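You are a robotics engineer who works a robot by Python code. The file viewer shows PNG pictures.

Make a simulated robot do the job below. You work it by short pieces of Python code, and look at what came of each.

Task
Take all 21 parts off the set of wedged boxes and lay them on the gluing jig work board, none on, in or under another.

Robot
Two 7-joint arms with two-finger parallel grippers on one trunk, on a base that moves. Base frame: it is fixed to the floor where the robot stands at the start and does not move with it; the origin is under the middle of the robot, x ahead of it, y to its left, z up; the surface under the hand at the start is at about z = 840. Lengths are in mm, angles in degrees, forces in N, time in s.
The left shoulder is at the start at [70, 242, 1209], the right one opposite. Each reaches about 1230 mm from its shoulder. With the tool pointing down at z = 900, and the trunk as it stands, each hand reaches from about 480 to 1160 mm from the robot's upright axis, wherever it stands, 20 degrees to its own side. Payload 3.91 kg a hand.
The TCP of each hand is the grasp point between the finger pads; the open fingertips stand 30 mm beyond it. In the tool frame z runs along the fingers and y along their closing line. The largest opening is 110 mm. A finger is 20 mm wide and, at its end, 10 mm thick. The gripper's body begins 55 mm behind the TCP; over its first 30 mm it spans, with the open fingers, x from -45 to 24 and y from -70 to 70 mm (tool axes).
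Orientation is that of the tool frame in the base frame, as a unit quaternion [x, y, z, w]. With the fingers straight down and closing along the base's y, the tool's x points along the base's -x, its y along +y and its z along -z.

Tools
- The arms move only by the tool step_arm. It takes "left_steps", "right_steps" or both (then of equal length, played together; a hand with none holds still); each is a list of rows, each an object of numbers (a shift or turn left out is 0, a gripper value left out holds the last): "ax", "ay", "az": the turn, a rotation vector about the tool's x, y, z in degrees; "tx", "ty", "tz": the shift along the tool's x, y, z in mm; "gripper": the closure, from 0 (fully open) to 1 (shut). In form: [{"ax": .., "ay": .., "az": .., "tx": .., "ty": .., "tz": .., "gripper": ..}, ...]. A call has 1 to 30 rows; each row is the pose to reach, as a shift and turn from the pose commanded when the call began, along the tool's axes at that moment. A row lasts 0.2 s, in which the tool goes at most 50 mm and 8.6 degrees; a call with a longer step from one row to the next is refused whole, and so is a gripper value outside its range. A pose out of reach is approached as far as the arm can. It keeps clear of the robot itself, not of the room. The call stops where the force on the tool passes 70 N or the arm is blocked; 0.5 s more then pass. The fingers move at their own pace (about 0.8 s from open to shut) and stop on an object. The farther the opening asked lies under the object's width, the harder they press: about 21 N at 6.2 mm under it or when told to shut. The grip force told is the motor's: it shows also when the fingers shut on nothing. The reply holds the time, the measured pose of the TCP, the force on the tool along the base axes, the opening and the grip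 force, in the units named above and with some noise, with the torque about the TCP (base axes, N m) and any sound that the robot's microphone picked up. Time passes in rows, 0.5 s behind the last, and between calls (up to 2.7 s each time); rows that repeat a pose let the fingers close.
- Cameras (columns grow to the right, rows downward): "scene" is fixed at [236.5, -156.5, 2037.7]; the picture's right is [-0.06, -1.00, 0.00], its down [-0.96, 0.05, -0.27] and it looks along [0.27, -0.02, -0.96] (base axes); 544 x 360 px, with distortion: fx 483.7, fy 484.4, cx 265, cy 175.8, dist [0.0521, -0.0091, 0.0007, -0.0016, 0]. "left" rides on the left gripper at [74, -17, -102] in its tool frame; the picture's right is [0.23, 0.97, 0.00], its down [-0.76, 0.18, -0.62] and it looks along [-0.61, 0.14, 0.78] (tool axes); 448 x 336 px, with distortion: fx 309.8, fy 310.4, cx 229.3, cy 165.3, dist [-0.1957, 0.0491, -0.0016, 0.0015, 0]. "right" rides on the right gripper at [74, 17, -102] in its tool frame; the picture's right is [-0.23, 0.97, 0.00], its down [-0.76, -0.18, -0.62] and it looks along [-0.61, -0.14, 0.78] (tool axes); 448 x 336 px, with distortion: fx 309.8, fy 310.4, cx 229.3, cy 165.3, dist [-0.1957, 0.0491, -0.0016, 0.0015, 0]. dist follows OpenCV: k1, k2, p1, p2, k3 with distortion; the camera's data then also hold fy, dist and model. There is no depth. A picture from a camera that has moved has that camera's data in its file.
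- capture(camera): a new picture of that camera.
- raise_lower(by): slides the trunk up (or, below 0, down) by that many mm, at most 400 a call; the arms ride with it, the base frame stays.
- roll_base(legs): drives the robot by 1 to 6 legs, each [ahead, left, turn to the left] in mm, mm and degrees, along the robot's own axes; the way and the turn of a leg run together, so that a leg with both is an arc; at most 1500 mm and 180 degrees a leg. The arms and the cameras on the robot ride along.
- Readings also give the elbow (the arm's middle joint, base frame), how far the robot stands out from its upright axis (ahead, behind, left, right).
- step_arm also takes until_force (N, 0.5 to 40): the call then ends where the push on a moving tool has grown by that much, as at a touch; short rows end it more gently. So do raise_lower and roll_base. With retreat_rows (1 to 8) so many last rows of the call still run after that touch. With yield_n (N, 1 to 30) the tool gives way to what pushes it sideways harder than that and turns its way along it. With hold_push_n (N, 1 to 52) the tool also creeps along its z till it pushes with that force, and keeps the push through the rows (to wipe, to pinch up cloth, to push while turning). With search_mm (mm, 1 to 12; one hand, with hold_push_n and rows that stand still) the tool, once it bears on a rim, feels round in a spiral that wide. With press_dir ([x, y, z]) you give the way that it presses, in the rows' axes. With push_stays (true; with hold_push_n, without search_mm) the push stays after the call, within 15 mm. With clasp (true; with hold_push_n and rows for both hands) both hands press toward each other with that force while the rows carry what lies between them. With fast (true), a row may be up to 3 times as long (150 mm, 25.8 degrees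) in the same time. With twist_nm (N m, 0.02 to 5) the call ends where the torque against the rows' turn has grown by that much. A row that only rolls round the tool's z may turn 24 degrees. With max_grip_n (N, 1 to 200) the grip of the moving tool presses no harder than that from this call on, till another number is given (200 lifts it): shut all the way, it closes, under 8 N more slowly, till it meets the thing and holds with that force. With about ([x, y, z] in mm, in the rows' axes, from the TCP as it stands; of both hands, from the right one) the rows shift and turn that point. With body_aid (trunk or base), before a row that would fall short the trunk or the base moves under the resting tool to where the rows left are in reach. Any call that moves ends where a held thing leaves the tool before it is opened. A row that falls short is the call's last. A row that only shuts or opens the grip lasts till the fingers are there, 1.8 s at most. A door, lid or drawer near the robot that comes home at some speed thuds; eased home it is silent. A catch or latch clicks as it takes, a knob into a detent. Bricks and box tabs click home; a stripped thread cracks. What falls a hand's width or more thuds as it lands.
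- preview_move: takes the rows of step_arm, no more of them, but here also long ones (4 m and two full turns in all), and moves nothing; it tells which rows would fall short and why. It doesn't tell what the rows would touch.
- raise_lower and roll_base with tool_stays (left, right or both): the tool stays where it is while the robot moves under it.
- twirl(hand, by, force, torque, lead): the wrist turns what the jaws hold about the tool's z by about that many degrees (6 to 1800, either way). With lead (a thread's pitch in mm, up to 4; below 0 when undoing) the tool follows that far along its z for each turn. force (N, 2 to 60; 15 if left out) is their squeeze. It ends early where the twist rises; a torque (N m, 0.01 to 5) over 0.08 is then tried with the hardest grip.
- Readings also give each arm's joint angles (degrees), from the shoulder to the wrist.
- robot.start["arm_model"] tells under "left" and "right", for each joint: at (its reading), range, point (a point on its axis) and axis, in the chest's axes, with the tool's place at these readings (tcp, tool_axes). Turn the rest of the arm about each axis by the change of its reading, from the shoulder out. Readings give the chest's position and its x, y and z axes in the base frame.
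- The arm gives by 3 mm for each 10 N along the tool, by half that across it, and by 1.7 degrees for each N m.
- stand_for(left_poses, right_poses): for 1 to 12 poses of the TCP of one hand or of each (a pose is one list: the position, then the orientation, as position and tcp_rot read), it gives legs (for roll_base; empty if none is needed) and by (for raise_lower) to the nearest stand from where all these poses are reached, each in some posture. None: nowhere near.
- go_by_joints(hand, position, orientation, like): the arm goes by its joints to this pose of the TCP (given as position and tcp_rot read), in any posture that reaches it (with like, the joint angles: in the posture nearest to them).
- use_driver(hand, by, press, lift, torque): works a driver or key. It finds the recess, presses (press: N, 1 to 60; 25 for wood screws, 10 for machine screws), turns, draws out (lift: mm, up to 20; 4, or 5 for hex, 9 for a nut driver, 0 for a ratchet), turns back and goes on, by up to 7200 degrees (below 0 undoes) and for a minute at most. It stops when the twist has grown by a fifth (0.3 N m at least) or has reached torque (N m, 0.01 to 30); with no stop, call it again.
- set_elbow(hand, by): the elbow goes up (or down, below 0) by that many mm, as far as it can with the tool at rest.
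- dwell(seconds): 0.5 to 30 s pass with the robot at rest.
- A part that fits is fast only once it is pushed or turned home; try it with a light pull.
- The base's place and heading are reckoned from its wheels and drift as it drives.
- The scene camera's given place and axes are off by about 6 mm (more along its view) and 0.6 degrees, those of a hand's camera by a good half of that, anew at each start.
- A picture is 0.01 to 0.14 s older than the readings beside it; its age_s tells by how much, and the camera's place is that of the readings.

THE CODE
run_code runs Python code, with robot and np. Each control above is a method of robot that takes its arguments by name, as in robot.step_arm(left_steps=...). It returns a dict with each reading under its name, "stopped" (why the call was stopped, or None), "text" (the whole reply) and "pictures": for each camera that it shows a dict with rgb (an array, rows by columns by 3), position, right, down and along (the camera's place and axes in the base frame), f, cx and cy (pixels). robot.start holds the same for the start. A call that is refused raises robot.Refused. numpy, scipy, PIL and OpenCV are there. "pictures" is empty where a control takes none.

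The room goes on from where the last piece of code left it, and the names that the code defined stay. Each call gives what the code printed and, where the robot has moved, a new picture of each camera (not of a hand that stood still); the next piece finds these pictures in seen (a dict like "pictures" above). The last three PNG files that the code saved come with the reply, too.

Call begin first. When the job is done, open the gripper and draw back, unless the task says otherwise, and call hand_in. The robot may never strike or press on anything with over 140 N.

Request:
begin()

```text
The code runs in /workdir/runs/start0.
time: 0.0
left_position: [882.2, 33.6, 1019.2]
left_tcp_rot: [0.0, 1.0, 0.001, 0.0]
left_contact_force: [-0.8, 0.2, 0.3]
left_ft_torque: [-0.02, 0.01, 0.02]
left_grip_width: 110.0
left_grasp_force: 0.1
left_joint angles: [65.7, 16.9, -50.4, 83.3, 59.8, -115.7, 50.9]
left_elbow: [559.4, 370.6, 1016.4]
right_position: [604.7, -427.5, 1188.4]
right_tcp_rot: [0.001, 1.0, 0.0, 0.001]
right_contact_force: [-0.3, 0.1, -0.3]
right_ft_torque: [0.01, 0.02, -0.01]
right_grip_width: 110.1
right_grasp_force: 0.0
right_joint angles: [-16.4, 120.9, 21.6, 120.7, -63.4, 77.2, -141.9]
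right_elbow: [182.9, -700.4, 1476.4]
trunk travel left (down, up): [-654.0, 286.0]
robot x, y, heading: [1.9, 0.3, 0.1]
stands out: [949.0, 270.0, 467.0, 804.0]
chest position: [11.3, -3.7, 1208.7]
chest axes: [[1.0, 0.0, -0.0091], [0.0, 1.0, 0.003], [0.0091, -0.003, 1.0]]
at 0 s; pictures: scene, right, left
```

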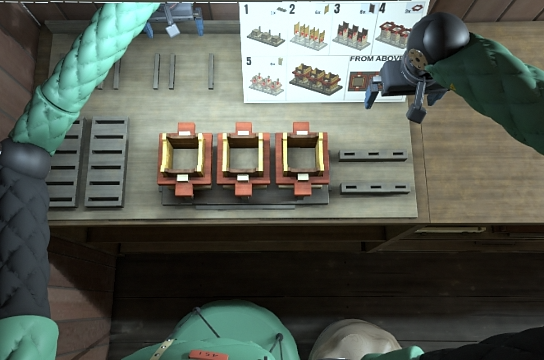

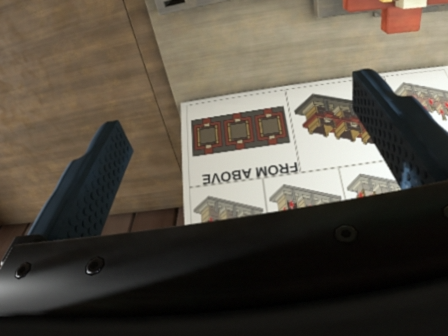

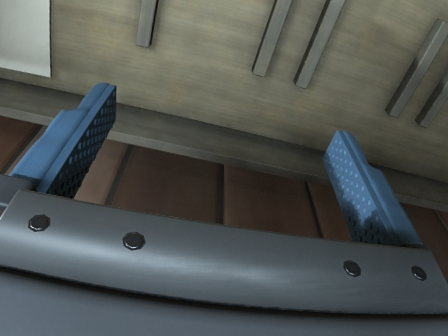

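```python
import cv2, numpy as np
from PIL import Image
print(robot.start.keys())
P=robot.start['pictures']
for k,v in P.items():
    print(k,{a:(b if a!='rgb' else b.shape) for a,b in v.items()})
def up(rgb,name,s=3,box=None):
    im=Image.fromarray(rgb)
    if box: im=im.crop(box)
    im=im.resize((int(im.width*s),int(im.height*s)),Image.BICUBIC); im.save(name)
up(P['scene']['rgb'],'a.png',3)
up(P['scene']['rgb'],'b.png',6,(140,100,340,220))
up(P['scene']['rgb'],'c.png',7,(235,0,425,110))
print(robot.start['arm_model'])
```

```text
dict_keys(['stopped', 'text', 'time', 'left_position', 'left_tcp_rot', 'left_contact_force', 'left_ft_torque', 'left_grip_width', 'left_grasp_force', 'left_joint angles', 'left_elbow', 'right_position', 'right_tcp_rot', 'right_contact_force', 'right_ft_torque', 'right_grip_width', 'right_grasp_force', 'right_joint angles', 'right_elbow', 'trunk travel left (down, up)', 'robot x, y, heading', 'stands out', 'chest position', 'chest axes', 'pictures', 'arm_model'])
scene {'position': array([ 236.5, -156.5, 2037.7]), 'right': array([-0.0558, -0.9984,  0.    ]), 'down': array([-0.961 ,  0.0537, -0.2713]), 'along': array([ 0.2709, -0.0151, -0.9625]), 'f': 483.7, 'cx': 265.0, 'cy': 175.8, 'fy': 484.4, 'dist': array([ 0.0521, -0.0091,  0.0007, -0.0016,  0.    ]), 'model': 'radial', 'age_s': 0.085, 'rgb': (360, 544, 3)}
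right {'position': array([ 529.1, -410.9, 1289.8]), 'right': array([0.2273, 0.9738, 0.0018]), 'down': array([ 0.7613, -0.1788,  0.6232]), 'along': array([ 0.6073, -0.1403, -0.782 ]), 'f': 309.8, 'cx': 229.3, 'cy': 165.3, 'fy': 310.4, 'dist': array([-0.1957,  0.0491, -0.0016,  0.0015,  0.    ]), 'model': 'radial', 'age_s': 0.083, 'rgb': (336, 448, 3)}
left {'position': array([ 807.4,   16. , 1120.9]), 'right': array([-0.2276,  0.9737,  0.0011]), 'down': array([0.7623, 0.1774, 0.6224]), 'along': array([ 0.6058,  0.1425, -0.7827]), 'f': 309.8, 'cx': 229.3, 'cy': 165.3, 'fy': 310.4, 'dist': array([-0.1957,  0.0491, -0.0016,  0.0015,  0.    ]), 'model': 'radial', 'age_s': 0.086, 'rgb': (336, 448, 3)}
{'left': {'at': [65.75, 16.9, -50.38, 83.29, 59.75, -115.74, 50.86], 'range': [[-66.0, 170.0], [-23.0, 147.0], [-147.0, 147.0], [2.0, 144.0], [-164.0, 164.0], [-115.0, 115.0], [-172.0, 172.0]], 'point': [[59.0, 159.5, 0.8], [59.0, 246.1, 0.6], [201.1, 293.1, -62.1], [549.8, 375.4, -189.7], [669.7, 278.0, -134.7], [860.1, 41.5, 17.2], [861.1, 41.3, -37.8]], 'axis': [[0.0, -1.0, 0.003], [0.4024, 0.0027, 0.9154], [-0.8759, -0.2896, 0.3859], [-0.1403, -0.6124, -0.778], [-0.5609, 0.6967, -0.4473], [-0.7755, -0.6312, -0.0107], [-0.0174, 0.0045, 0.9998]], 'slides': [False, False, False, False, False, False, False], 'tcp': [863.4, 40.7, -172.8], 'tool_axes': [[-0.9998, -0.0001, -0.0174], [0.0, 1.0, -0.0045], [0.0174, -0.0045, -0.9998]]}, 'right': {'at': [-16.44, 120.87, 21.62, 120.73, -63.38, 77.16, -141.92], 'range': [[-66.0, 170.0], [-23.0, 147.0], [-147.0, 147.0], [2.0, 144.0], [-164.0, 164.0], [-115.0, 115.0], [-172.0, 172.0]], 'point': [[59.0, -152.3, 1.7], [59.0, -238.9, 2.0], [81.8, -377.9, 82.5], [171.5, -695.3, 272.0], [317.8, -623.1, 254.9], [579.6, -419.3, 183.1], [580.5, -419.6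, 128.1]], 'axis': [[0.0, -1.0, 0.003], [-0.9616, 0.0008, 0.2743], [0.1407, -0.8569, 0.4959], [-0.1354, 0.4796, 0.867], [0.7711, 0.6004, -0.2117], [-0.6168, 0.7869, -0.0148], [0.0176, -0.0051, -0.9998]], 'slides': [False, False, False, False, False, False, False], 'tcp': [582.9, -420.3, -6.9], 'tool_axes': [[-0.9998, -0.0003, -0.0176], [-0.0002, 1.0, -0.0051], [0.0176, -0.0051, -0.9998]]}}
at 0 s; pictures: a.png, b.png, c.png
```

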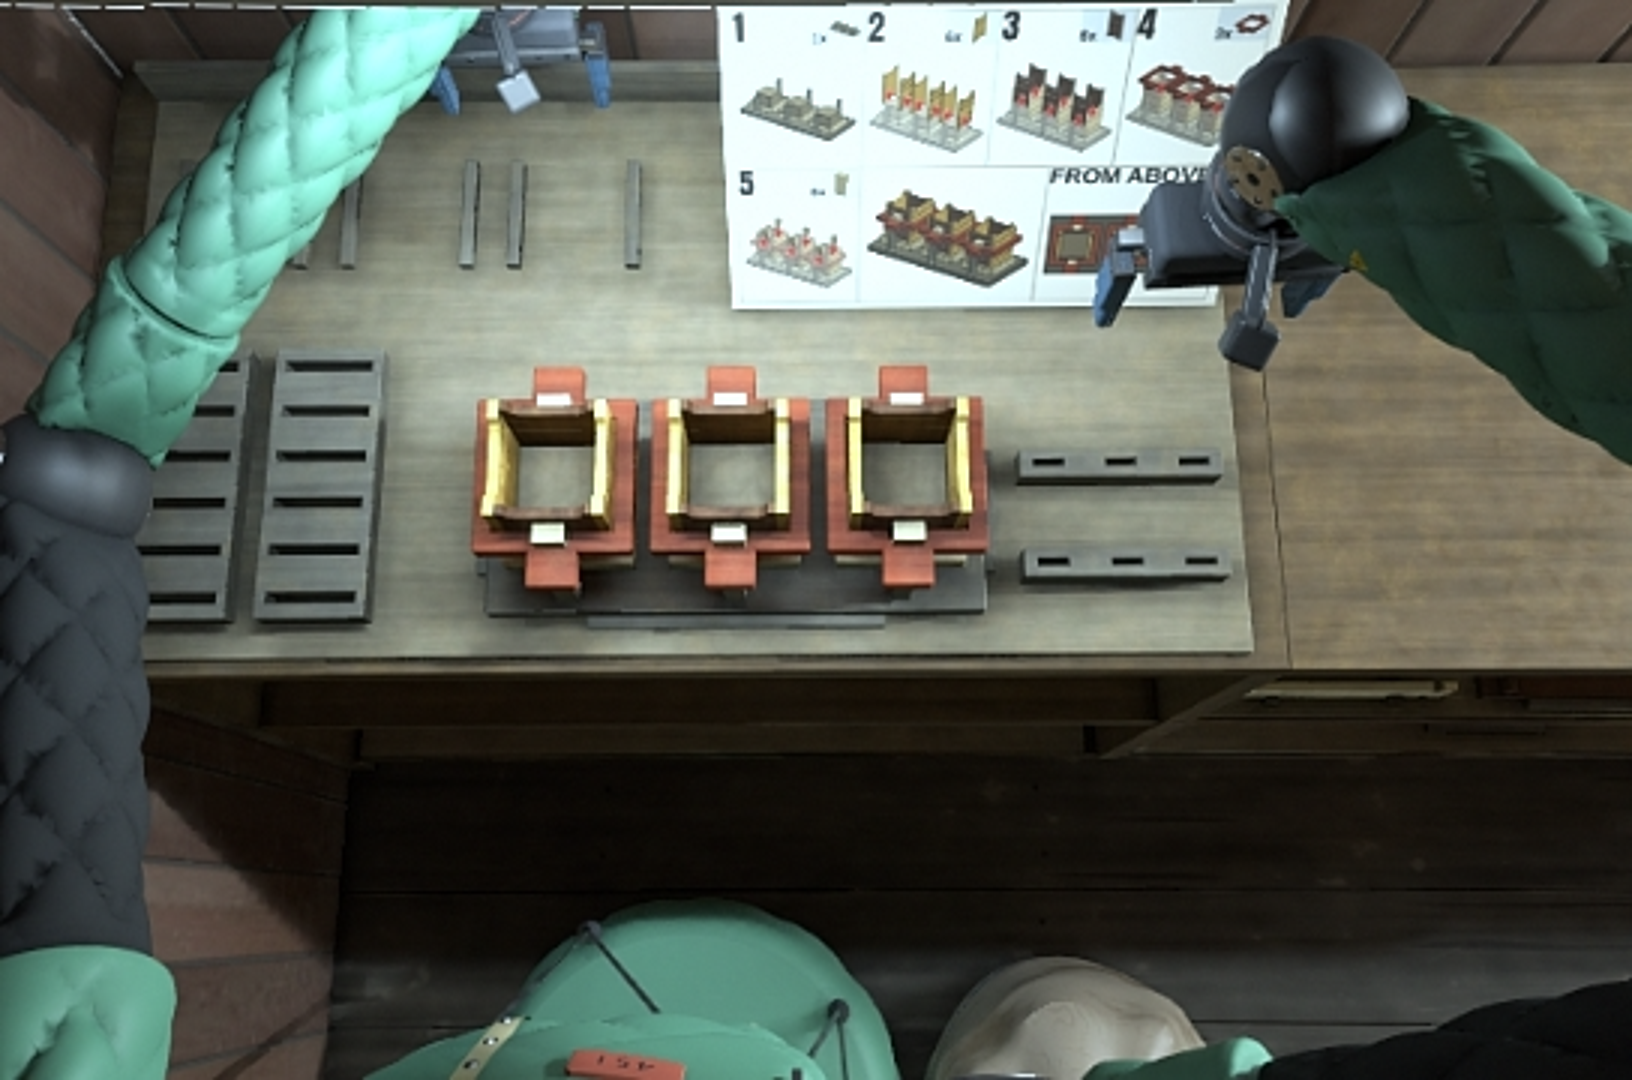

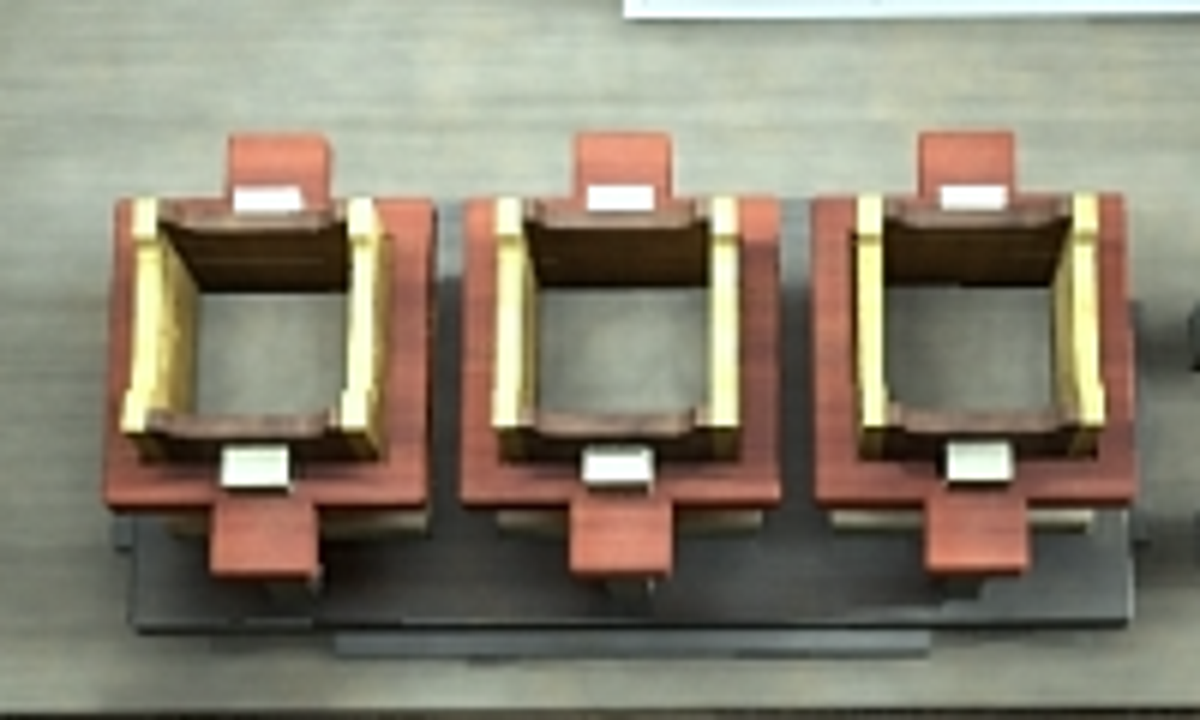

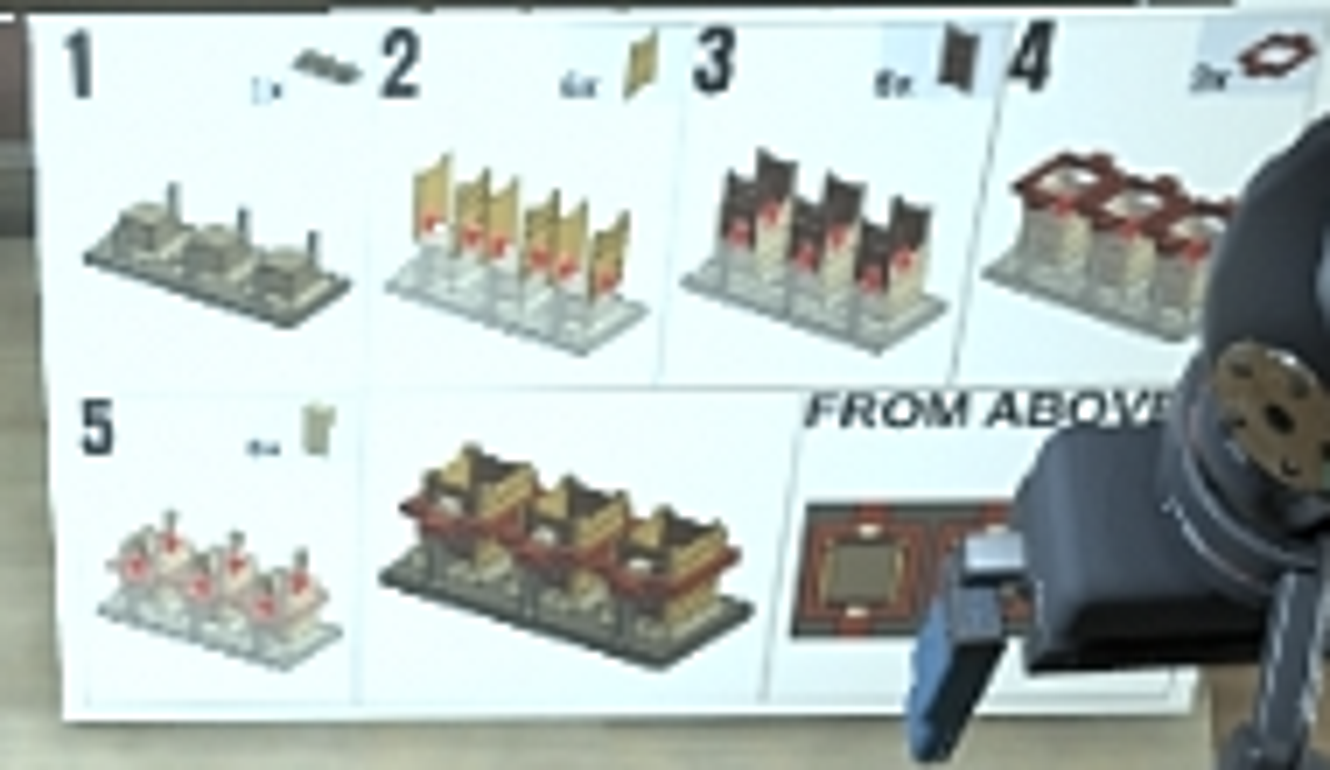

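```python
from scipy.spatial.transform import Rotation as Rot, Slerp
np.set_printoptions(precision=1,suppress=True,linewidth=150)
def Kof(p): return np.array([[p['f'],0,p['cx']],[0,p['fy'],p['cy']],[0,0,1.]])
def Rc(p): return np.array([p['right'],p['down'],p['along']]).T
def ray(p,uv):
    n=cv2.undistortPointsIter(np.array(uv,float).reshape(-1,1,2),Kof(p),np.array(p['dist']),None,None,(3,100,1e-9)).reshape(-1,2)
    d=np.c_[n,np.ones(len(n))]@Rc(p).T
    return d/np.linalg.norm(d,axis=1)[:,None]
def onz(p,uv,z):
    d=ray(p,uv); o=p['position']
    return o+d*((z-o[2])/d[:,2])[:,None]
def proj(p,X):
    X=np.array(X,float).reshape(-1,3)
    c=(X-p['position'])@Rc(p)
    uv,_=cv2.projectPoints(c,np.zeros(3),np.zeros(3),Kof(p),np.array(p['dist']))
    return uv.reshape(-1,2)
def tri(obs):
    A=np.zeros((3,3));b=np.zeros(3)
    for p,uv in obs:
        d=ray(p,uv)[0];M=np.eye(3)-np.outer(d,d);A+=M;b+=M@p['position']
    X=np.linalg.solve(A,b)
    return X,[float(np.round(np.linalg.norm(proj(p,X)[0]-uv),1)) for p,uv in obs]
S0=P['scene']
for n,uv in dict(bFR=(1252,652),bFL=(150,660),bBL=(158,100),sheetFL=(732,308),sheetFR=(1215,305),sheetBL=(720,10),
   baseFL=(487,615),baseFR=(987,610),rack1FL=(255,620),rack1FR=(370,620),rack1BR=(385,355),wr1L=(1020,580),wr1R=(1230,580),wr2L=(1017,480),rail=(633,268),railb=(633,162),rail2=(514,268),rail3=(467,268)).items():
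    print(n,onz(S0,np.array(uv)/3-.33,840)[0])
for n,uv in dict(b1=(548,465),b2=(728,465),b3=(910,465)).items(): print(n,onz(S0,np.array(uv)/3-.33,950)[0])
print(robot.start['text'])
```

```text
bFR [ 445.7 -549.2  840. ]
bFL [490.8 363.9 840. ]
bBL [1015.2  387.8  840. ]
sheetFL [ 781.1 -129.6  840. ]
sheetFR [ 759.3 -560.4  840. ]
sheetBL [1086.2 -132.1  840. ]
baseFL [512.7  88.2 840. ]
baseFR [ 493.3 -332.2  840. ]
rack1FL [519.6 280.2 840. ]
rack1FR [514.1 185.4 840. ]
rack1BR [752.4 177.7 840. ]
wr1L [ 517.7 -362.5  840. ]
wr1R [ 508.  -539.5  840. ]
wr2L [ 606.3 -368.6  840. ]
rail [824.8 -42.4 840. ]
railb [930.9 -45.4 840. ]
rail2 [830.4  64.2 840. ]
rail3 [832.6 106.2 840. ]
b1 [605.2  18.3 950. ]
b2 [ 597.4 -123.   950. ]
b3 [ 589.4 -266.2  950. ]
time: 0.0
left_position: [882.2, 33.6, 1019.2]
left_tcp_rot: [0.0, 1.0, 0.001, 0.0]
left_contact_force: [-0.8, 0.2, 0.3]
left_ft_torque: [-0.02, 0.01, 0.02]
left_grip_width: 110.0
left_grasp_force: 0.1
left_joint angles: [65.7, 16.9, -50.4, 83.3, 59.8, -115.7, 50.9]
left_elbow: [559.4, 370.6, 1016.4]
right_position: [604.7, -427.5, 1188.4]
right_tcp_rot: [0.001, 1.0, 0.0, 0.001]
right_contact_force: [-0.3, 0.1, -0.3]
right_ft_torque: [0.01, 0.02, -0.01]
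right_grip_width: 110.1
right_grasp_force: 0.0
right_joint angles: [-16.4, 120.9, 21.6, 120.7, -63.4, 77.2, -141.9]
right_elbow: [182.9, -700.4, 1476.4]
trunk travel left (down, up): [-654.0, 286.0]
robot x, y, heading: [1.9, 0.3, 0.1]
stands out: [949.0, 270.0, 467.0, 804.0]
chest position: [11.3, -3.7, 1208.7]
chest axes: [[1.0, 0.0, -0.0091], [0.0, 1.0, 0.003], [0.0091, -0.003, 1.0]]
at 0 s; pictures: none, as the robot has not moved
```

```python
R0=np.diag([-1.,1,-1])
def Rz(a): return Rot.from_euler('z',a,degrees=True).as_matrix()
def Ry(a): return Rot.from_euler('y',a,degrees=True).as_matrix()
def Rx(a): return Rot.from_euler('x',a,degrees=True).as_matrix()
ST={'last':robot.start}
def upd(r): ST['last']=r; return r
def pose(h):
    r=ST['last']; return np.array(r[h+'_position'],float),Rot.from_quat(r[h+'_tcp_rot']).as_matrix()
def brief(r,h):
    print(h,'p',np.array(r[h+'_position']),'F',r[h+'_contact_force'],'T',r[h+'_ft_torque'],'w',r[h+'_grip_width'],'g',r[h+'_grasp_force'],'elb',r[h+'_elbow'],'stop',r['stopped'])
    for l in r['text'].split('\n'):
        if any(s in l.lower() for s in ['sound','heard','short','thud','click','left the','microph']): print('   !!',l)
def mkrows(p0,Ra,wps,step=35,astep=7,grip=None):
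    rows=[];pc,Rcur=p0,Ra
    for p1,R1 in wps:
        p1=np.array(p1,float)
        rv=Rot.from_matrix(Rcur.T@R1).as_rotvec()
        n=max(1,int(np.ceil(max(np.linalg.norm(p1-pc)/step,np.degrees(np.linalg.norm(rv))/astep))))
        for i in range(1,n+1):
            s=i/n;p=pc+(p1-pc)*s;R=Rcur@Rot.from_rotvec(rv*s).as_matrix()
            t=Ra.T@(p-p0);a=np.degrees(Rot.from_matrix(Ra.T@R).as_rotvec())
            row=dict(tx=float(t[0]),ty=float(t[1]),tz=float(t[2]),ax=float(a[0]),ay=float(a[1]),az=float(a[2]))
            if grip is not None: row['gripper']=float(grip)
            rows.append(row)
        pc,Rcur=p1,R1
    return rows
def prev(h,p,R):
    p0,Ra=pose(h); rows=mkrows(p0,Ra,[(p,R)],45,8)[:30]
    r=robot.preview_move(**{h+'_steps':rows}); print(r['text']); return r
def move(h,p=None,R=None,step=35,astep=7,width=None,quiet=False,**kw):
    for it in range(6):
        p0,Ra=pose(h)
        pp=p0 if p is None else p; RR=Ra if R is None else R
        rows=mkrows(p0,Ra,[(pp,RR)],step,astep,None if width is None else 1-width/110)
        r=upd(getattr(robot,'step_arm')(**{h+'_steps':rows[:30]},**kw))
        if len(rows)<=30 or r['stopped']: break
    if not quiet or r['stopped']: brief(r,h)
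    return r
def rel(h,d,step=35,width=None,hold=0,quiet=False,**kw):
    p0,Ra=pose(h); rows=mkrows(p0,Ra,[(p0+np.array(d,float),Ra)],step,7,None if width is None else 1-width/110)
    rows=rows+[rows[-1]]*hold
    r=upd(robot.step_arm(**{h+'_steps':rows},**kw))
    if not quiet or r['stopped']: brief(r,h)
    return r
PIC={}
def cap(c,name=None):
    r=robot.capture(camera=c); p=r['pictures'][c]
    if name: PIC[name]=p
    return p
r=robot.capture(camera='right'); print(r.keys()); print(r['text'])
prev('right',[500,-130,1090],R0)
prev('left',[700,200,1120],R0)
```

```text
dict_keys(['stopped', 'text', 'taken', 'pictures'])
taken
every row is in reach
every row is in reach
at 0 s; pictures: scene
```

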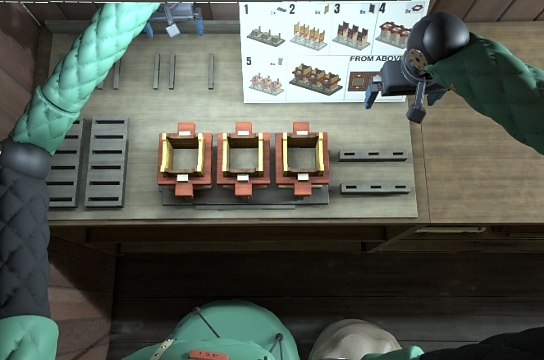

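```python
r=move('right',[800,-330,1130],R0); PIC['sheet']=cap('right')
up(PIC['sheet']['rgb'][::-1,::-1].copy(),'a.png',3)
r=move('right',[540,-250,1100],R0); PIC['v1']=cap('right')
up(PIC['v1']['rgb'][::-1,::-1].copy(),'b.png',3)
```

```text
right p [ 797.6 -329.1 1128.9] F [-0.2, -0.2, -0.6] T [-0.01, -0.01, -0.01] w 110.1 g 0.1 elb [383.9, -593.0, 1478.2] stop None
right p [ 538.3 -251.5 1102. ] F [0.3, -0.2, 0.7] T [0.02, -0.03, -0.02] w 110.1 g 0.1 elb [293.2, -641.5, 1503.1] stop None
at 5 s; pictures: scene, right, a.png, b.png
```

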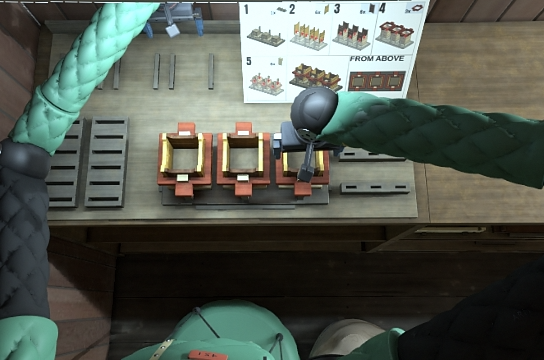

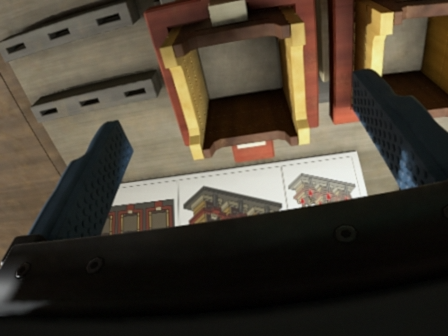

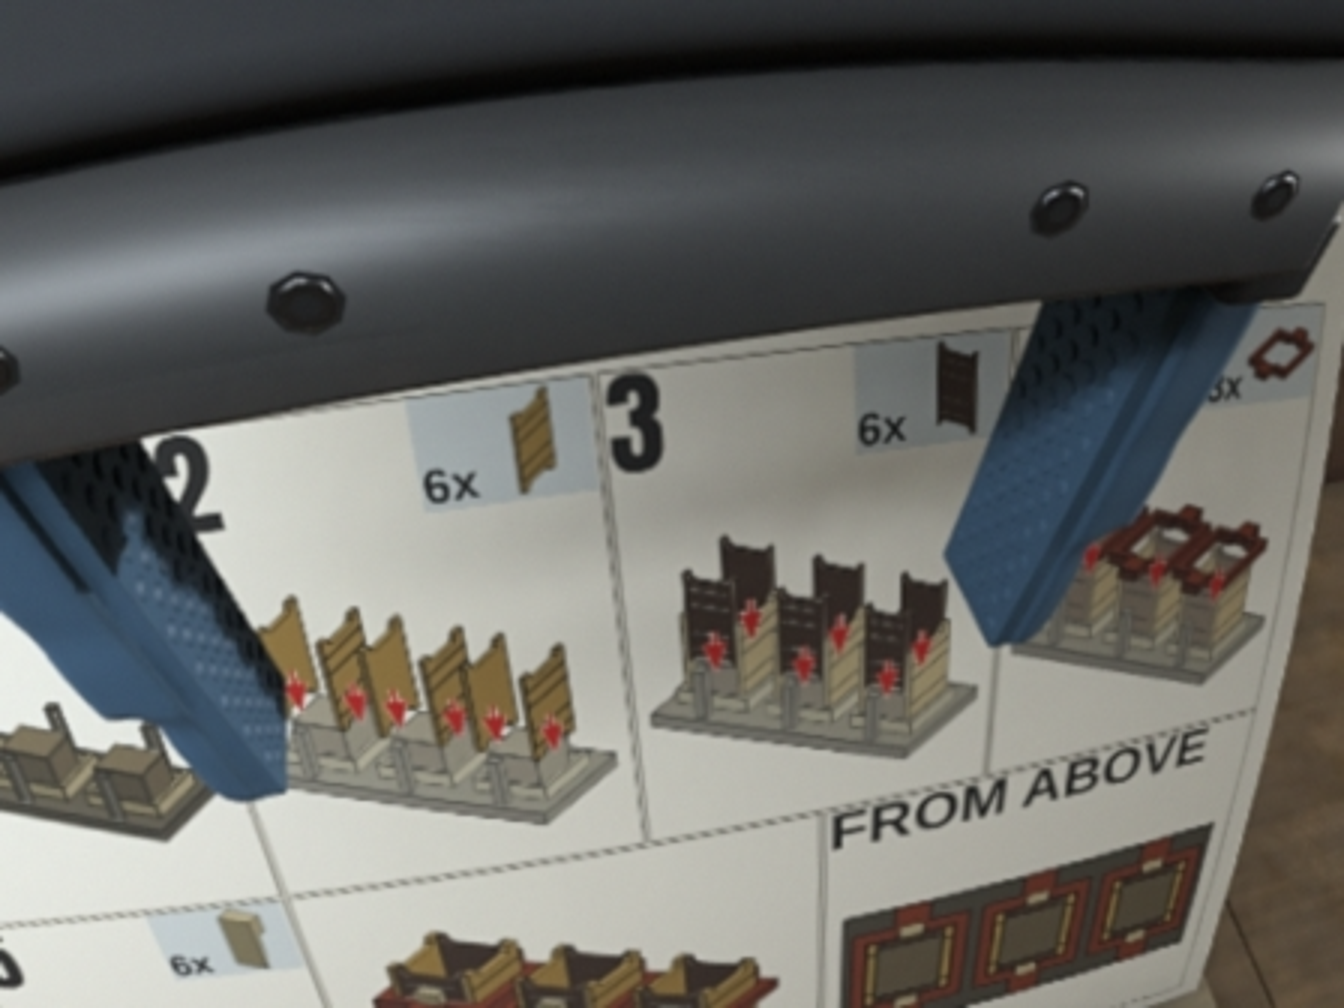

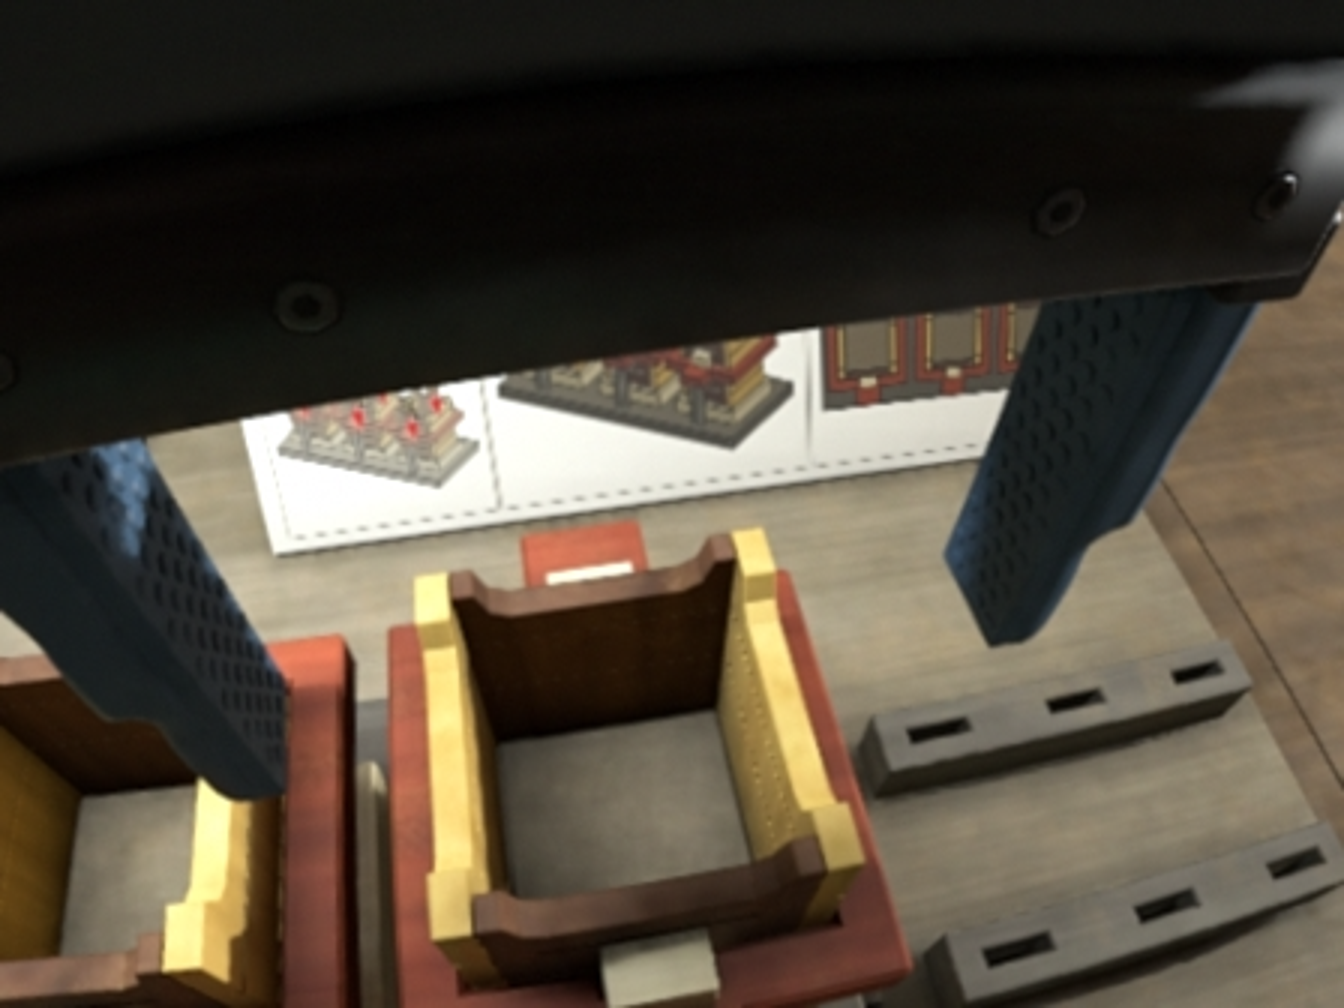

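```python
def show(p,name,s=3,box=None):
    up(p['rgb'],name,s,box)
prev('right',[440,-200,1060],Ry(-20)@R0)
r=move('right',[500,-200,1110],R0); PIC['v2']=cap('right'); show(PIC['v2'],'a.png',3,(0,0,448,250))
r=move('right',[440,-200,1060],Ry(-20)@R0); PIC['v3']=cap('right'); show(PIC['v3'],'b.png',3,(0,0,448,250))
r=move('right',[440,-60,1060],Ry(-20)@R0); PIC['v4']=cap('right'); show(PIC['v4'],'c.png',3,(0,0,448,250))
```

```text
right hand would fall short: row 2, 3 (row 2: joint 4 at its end (1 is at the shoulder); short by 23.0 mm and 4.0 degrees; the last pose is in reach with the trunk moved by -250.0 mm; with body_aid the robot looks for a place from which the rows are in reach)
right p [ 501.  -199.9 1109.3] F [-0.3, -0.5, 0.5] T [-0.02, 0.0, -0.01] w 110.1 g 0.1 elb [312.2, -604.3, 1530.8] stop None
right p [ 480.4 -200.4 1092.7] F [0.1, 0.3, 0.3] T [-0.01, 0.01, 0.0] w 110.1 g 0.0 elb [303.8, -608.8, 1534.5] stop None
   !! right hand out of reach, approached as far as the arm can: row 2 (row 2: joint 4 at its end (1 is at the shoulder); short by 25.0 mm and 6.0 degrees)
right p [ 480.8 -199.  1093.9] F [-0.1, 0.7, 0.2] T [-0.02, -0.02, 0.0] w 110.1 g 0.0 elb [309.9, -604.3, 1540.8] stop None
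   !! right hand out of reach, approached as far as the arm can: row 1 (row 1: joint 4 at its end (1 is at the shoulder); short by 29.0 mm and 3.0 degrees)
at 8 s; pictures: scene, right, a.png, b.png, c.png
```

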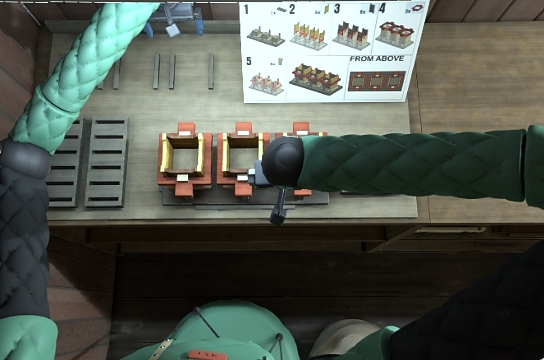

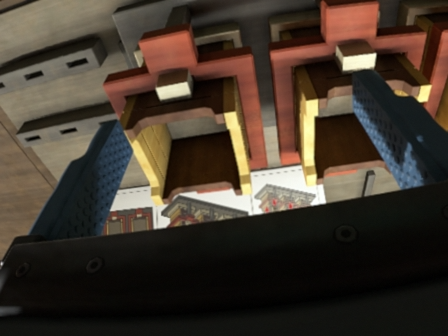

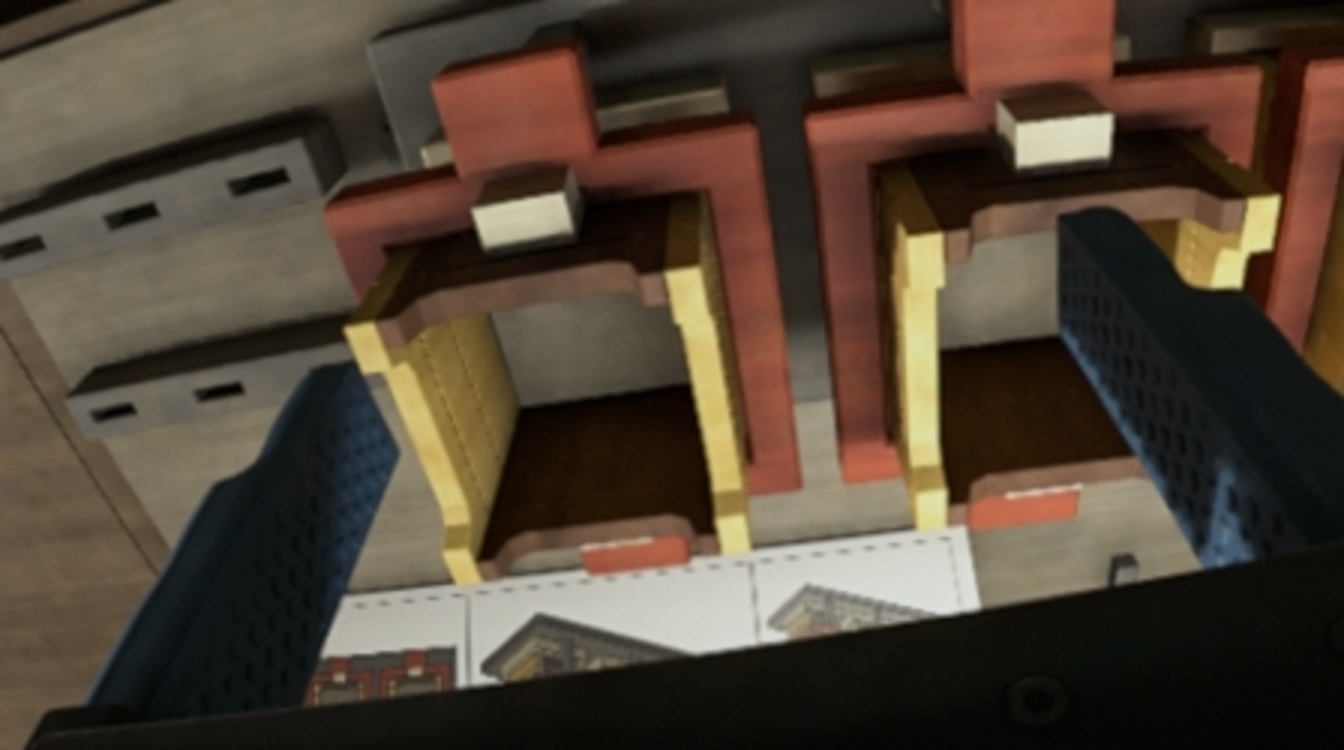

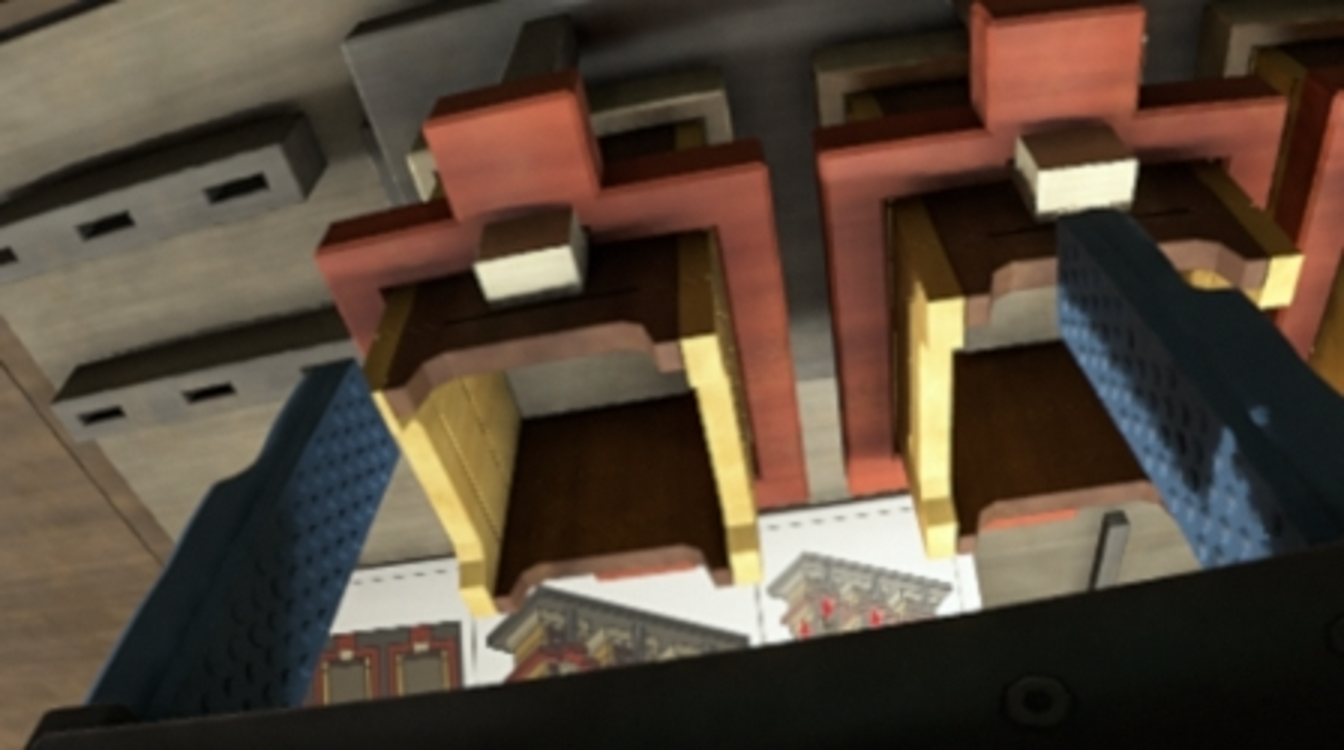

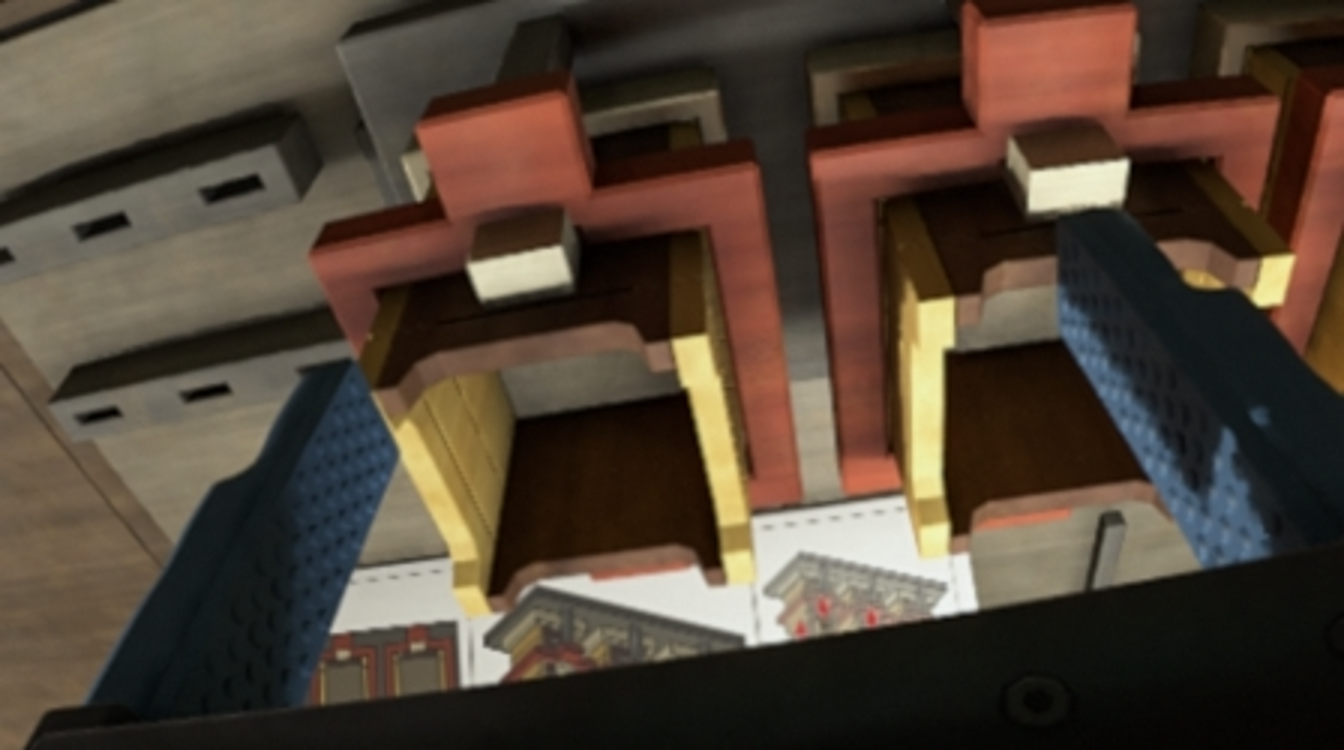

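```python
r=move('right',[620,-330,1180],R0)
prev('right',[680,-330,1220],Ry(-60)@R0)
r=move('right',[680,-330,1220],Ry(-60)@R0); PIC['up']=cap('right'); up(PIC['up']['rgb'][::-1,::-1].copy(),'a.png',2)
print(r['right_joint angles'],r['chest position'])
prev('right',[620,-250,1220],Rz(50)@Ry(-45)@R0)
r=move('right',[620,-250,1220],Rz(50)@Ry(-45)@R0); PIC['lw']=cap('right'); up(PIC['lw']['rgb'][::-1,::-1].copy(),'b.png',2)
print(r['right_joint angles'],r['chest position'])
```

```text
right p [ 620.6 -328.6 1181.8] F [-0.3, -0.2, -0.3] T [0.02, 0.01, -0.01] w 110.1 g 0.0 elb [257.8, -666.4, 1487.8] stop None
every row is in reach
right p [ 678.7 -329.3 1218. ] F [0.1, 0.7, -0.1] T [-0.03, 0.02, -0.02] w 110.1 g 0.0 elb [211.8, -719.3, 1425.2] stop None
[-26.4, 116.2, 33.5, 136.9, -134.3, 55.6, -93.4] [10.8, -3.7, 1210.8]
every row is in reach
right p [ 619.1 -252.  1222.8] F [-0.4, 0.7, -0.7] T [-0.02, 0.01, 0.01] w 110.1 g 0.0 elb [212.2, -744.2, 1355.1] stop None
[-38.2, 108.8, 52.8, 132.6, -77.4, 44.4, -171.0] [10.9, -4.7, 1210.1]
at 14 s; pictures: scene, right, a.png, b.png
```

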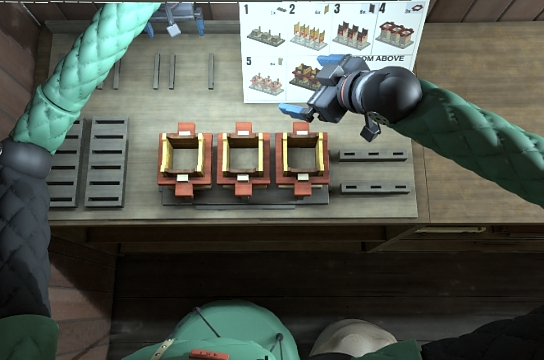

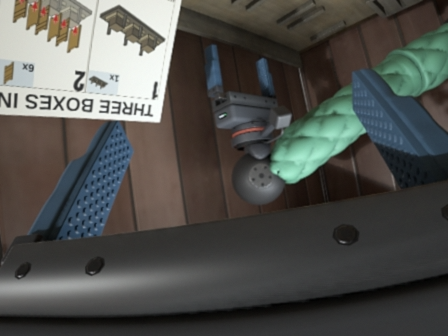

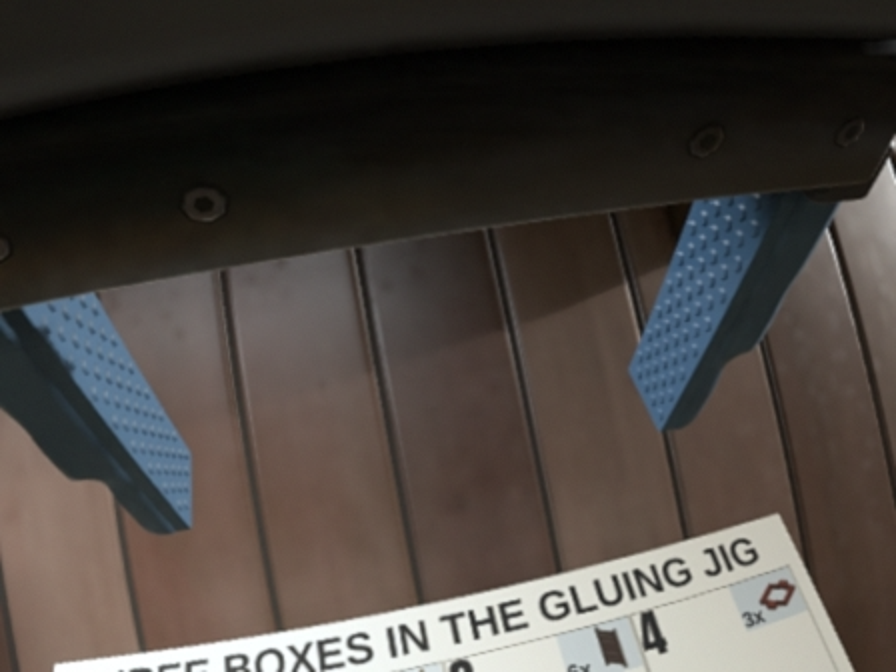

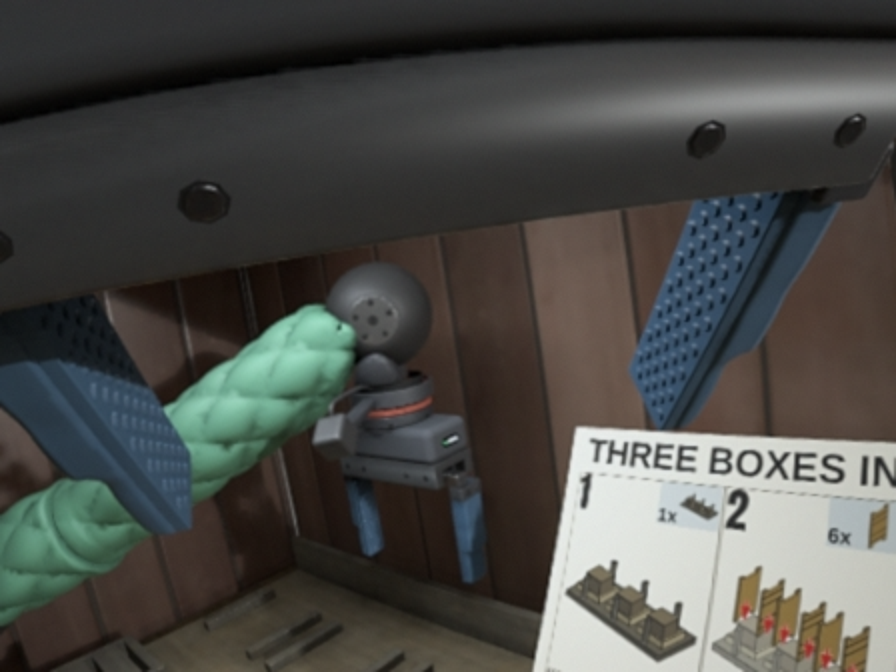

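```python
print('floor-wall',onz(S0,np.array([(348,775),(336,1000)])/3-.33,0))
print('bench-wall',onz(S0,np.array([(125,100),(105,200)])/3-.33,830))
print('corner',tri([(S0,np.array([135,63])/3-.33),(PIC['lw'],(447.25-297/2,335.25-540/2))]))
print('sheet TL',tri([(PIC['lw'],(159,121.5)),(PIC['up'],(418.7,3.8))]))
f3=lambda u,v:np.array([u,v])/3-1/3
ff3=lambda u,v:np.array([447,335])-(np.array([u,v])/3-1/3)
# box 3 features
print('yellow horn near/right outer',tri([(PIC['v1'],ff3(864,862)),(PIC['v2'],f3(345,330))]))
print('yellow horn far/left',tri([(PIC['v1'],ff3(415,577)),(PIC['v2'],f3(750,551)),(PIC['v3'],f3(760,583))]))
print('frame near/right',tri([(PIC['v1'],ff3(910,968)),(PIC['v2'],f3(325,212)),(PIC['v3'],f3(317,257))]))
print('frame far/left',tri([(PIC['v1'],ff3(388,628)),(PIC['v2'],f3(802,487)),(PIC['v3'],f3(808,502))]))
print('wedge',tri([(PIC['v1'],ff3(600,945)),(PIC['v2'],f3(577,236)),(PIC['v3'],f3(584,288))]))
AM=robot.start['arm_model']
def fk(h,q,chest=None):
    m=AM[h]; T=np.eye(4); pts=[]
    for i in range(7):
        a=np.array(m['axis'][i]);a/=np.linalg.norm(a);p=np.array(m['point'][i])
        pts.append(T[:3,:3]@p+T[:3,3])
        R=Rot.from_rotvec(a*np.radians(q[i]-m['at'][i])).as_matrix()
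        Ti=np.eye(4);Ti[:3,:3]=R;Ti[:3,3]=p-R@p;T=T@Ti
    pts.append(T[:3,:3]@np.array(m['tcp'])+T[:3,3])
    Rt=T[:3,:3]@np.array(m['tool_axes']).T
    r=ST['last'];C=np.array(r['chest axes']).T;c=np.array(r['chest position'] if chest is None else chest)
    return np.array(pts)@C.T+c,C@Rt
for h in ['left','right']:
    pts,Rt=fk(h,ST['last'][h+'_joint angles']);print(pts,pose(h)[0]);print(np.degrees(Rot.from_matrix(Rt.T@pose(h)[1]).as_rotvec()))
print(fk('left',[0]*7)[0], fk('left',[0]*7)[1])
print(fk('left',[-30,5,0,120,0,0,0])[0])
```

```text
floor-wall [[491.6 449.2   0. ]
 [198.  454.5   0. ]]
bench-wall [[1023.   422.2  830. ]
 [ 921.1  434.1  830. ]]
corner (array([995. , 385.8, 896.9]), [7.1, 6.5])
sheet TL (array([ 861.2, -141.8, 1124.2]), [1.4, 1.9])
yellow horn near/right outer (array([ 509.5, -288.3, 1017.5]), [1.6, 1.3])
yellow horn far/left (array([ 600.8, -205.8, 1016.8]), [2.0, 1.1, 0.6])
frame near/right (array([ 493.5, -304. ,  969.9]), [0.6, 1.3, 0.9])
frame far/left (array([ 616.9, -189.4,  972.6]), [1.6, 1.5, 0.1])
wedge (array([ 512.9, -233.2,  985.5]), [2.3, 2.3, 0.4])
[[  69.9  154.8 1211. ]
 [  70.   241.4 1211.1]
 [ 211.4  288.6 1147.2]
 [ 558.9  371.4 1016.4]
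 [ 679.1  273.5 1069.9]
 [ 870.4   36.1 1219.2]
 [ 870.9   36.2 1164.2]
 [ 872.    36.3 1029.2]] [ 882.3   34.4 1019.9]
[-0.2  0.6 -0. ]
[[  69.9 -157.  1210.7]
 [  69.9 -243.6 1210.7]
 [ 102.2 -397.2 1251.7]
 [ 212.5 -746.2 1355.3]
 [ 330.8 -633.  1366.1]
 [ 520.4 -351.4 1362.9]
 [ 545.9 -321.8 1324.2]
 [ 608.7 -248.8 1229.5]] [ 619.1 -252.  1222.8]
[-0.4  0.2  0.4]
[[  69.9  154.8 1211. ]
 [  70.   241.4 1211.1]
 [  69.9  241.5 1048.8]
 [ 107.1  241.9  670.3]
 [  69.9  242.   510.5]
 [  69.9  242.3  171. ]
 [  69.9  242.4  116. ]
 [  69.8  242.5  -19. ]] [[-1.  0. -0.]
 [ 0.  1.  0.]
 [ 0.  0. -1.]]
[[  69.9  154.8 1211. ]
 [  70.   241.4 1211. ]
 [ -10.9  255.7 1071.1]
 [-167.2  289.   726. ]
 [  -7.6  284.8  688.6]
 [ 331.6  270.   688.1]
 [ 386.5  267.6  688. ]
 [ 521.4  261.7  687.7]]
at 14 s; pictures: none, as the robot has not moved
```

```python
r=move('right',[620,-380,1160],R0)
r=upd(robot.raise_lower(by=200)); brief(r,'right'); brief(r,'left'); print(r['chest position'],r['left_joint angles'],r['stands out'])
q0=np.array(r['left_joint angles'])
way=[q0,np.array([55,8,-35,95,40,-105,40.]),np.array([35,6,-20,115,20,-105,20.]),np.array([10,6,-8,130,5,-105,5.]),np.array([-22,6,0,135,0,-105,0.])]
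for a,b in zip(way[:-1],way[1:]):
    for s in (0.5,1):
        pts,Rt=fk('left',a+(b-a)*s); print(pts[3],pts[5],pts[7],np.round(Rt[:,2]*10))
```

```text
right p [ 620.2 -380.2 1159.7] F [0.0, -0.2, -0.1] T [0.0, 0.0, 0.02] w 110.1 g 0.0 elb [239.4, -707.0, 1425.6] stop None
right p [ 615.6 -386.5 1218.6] F [-0.5, -0.6, -0.6] T [0.01, 0.03, -0.01] w 110.1 g 0.1 elb [237.2, -717.1, 1488.3] stop the arm was blocked (right forearm on something outside, ahead, 1.46 m up); the commanded pose is now the measured one
left p [ 882.2   33.7 1099.4] F [0.3, -0.4, -0.6] T [0.01, -0.01, 0.02] w 110.0 g 0.1 elb [561.9, 376.5, 1096.6] stop the arm was blocked (right forearm on something outside, ahead, 1.46 m up); the commanded pose is now the measured one
[12.0, -5.7, 1281.8] [66.5, 17.1, -50.9, 83.4, 60.6, -115.8, 51.3] [949.0, 270.0, 468.0, 817.0]
[ 549.5  333.5 1045.6] [ 830.    11.3 1306.6] [ 866.4  -16.8 1122.3] [  2.  -1. -10.]
[529.4 294.9 998.6] [ 792.2    9.5 1314.9] [ 861.8  -45.1 1146.7] [ 4. -3. -9.]
[475.1 289.6 924.8] [ 737.9   52.7 1278.9] [ 827.3   -4.8 1121.4] [ 5. -3. -8.]
[408.6 284.6 861. ] [ 677.6  106.7 1243.8] [ 786.9   57.  1096.4] [ 6. -3. -8.]
[310.2 288.4 798.7] [ 619.8  157.3 1169.5] [ 729.6  124.5 1017.9] [ 6. -2. -8.]
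[200.5 292.2 758.9] [ 547.4  205.2 1109.1] [653.1 196.5 951.4] [ 6. -0. -8.]
[ 51.4 294.7 743.7] [ 473.4  234.9 1006.1] [542.  238.6 828.9] [ 4.  0. -9.]
[-96.3 297.2 770.2] [377.2 263.  929.2] [403.8 280.4 741.8] [  1.   1. -10.]
at 19 s; hardest press of base, trunk or arm so far: 70 N; pictures: scene, right, left
```

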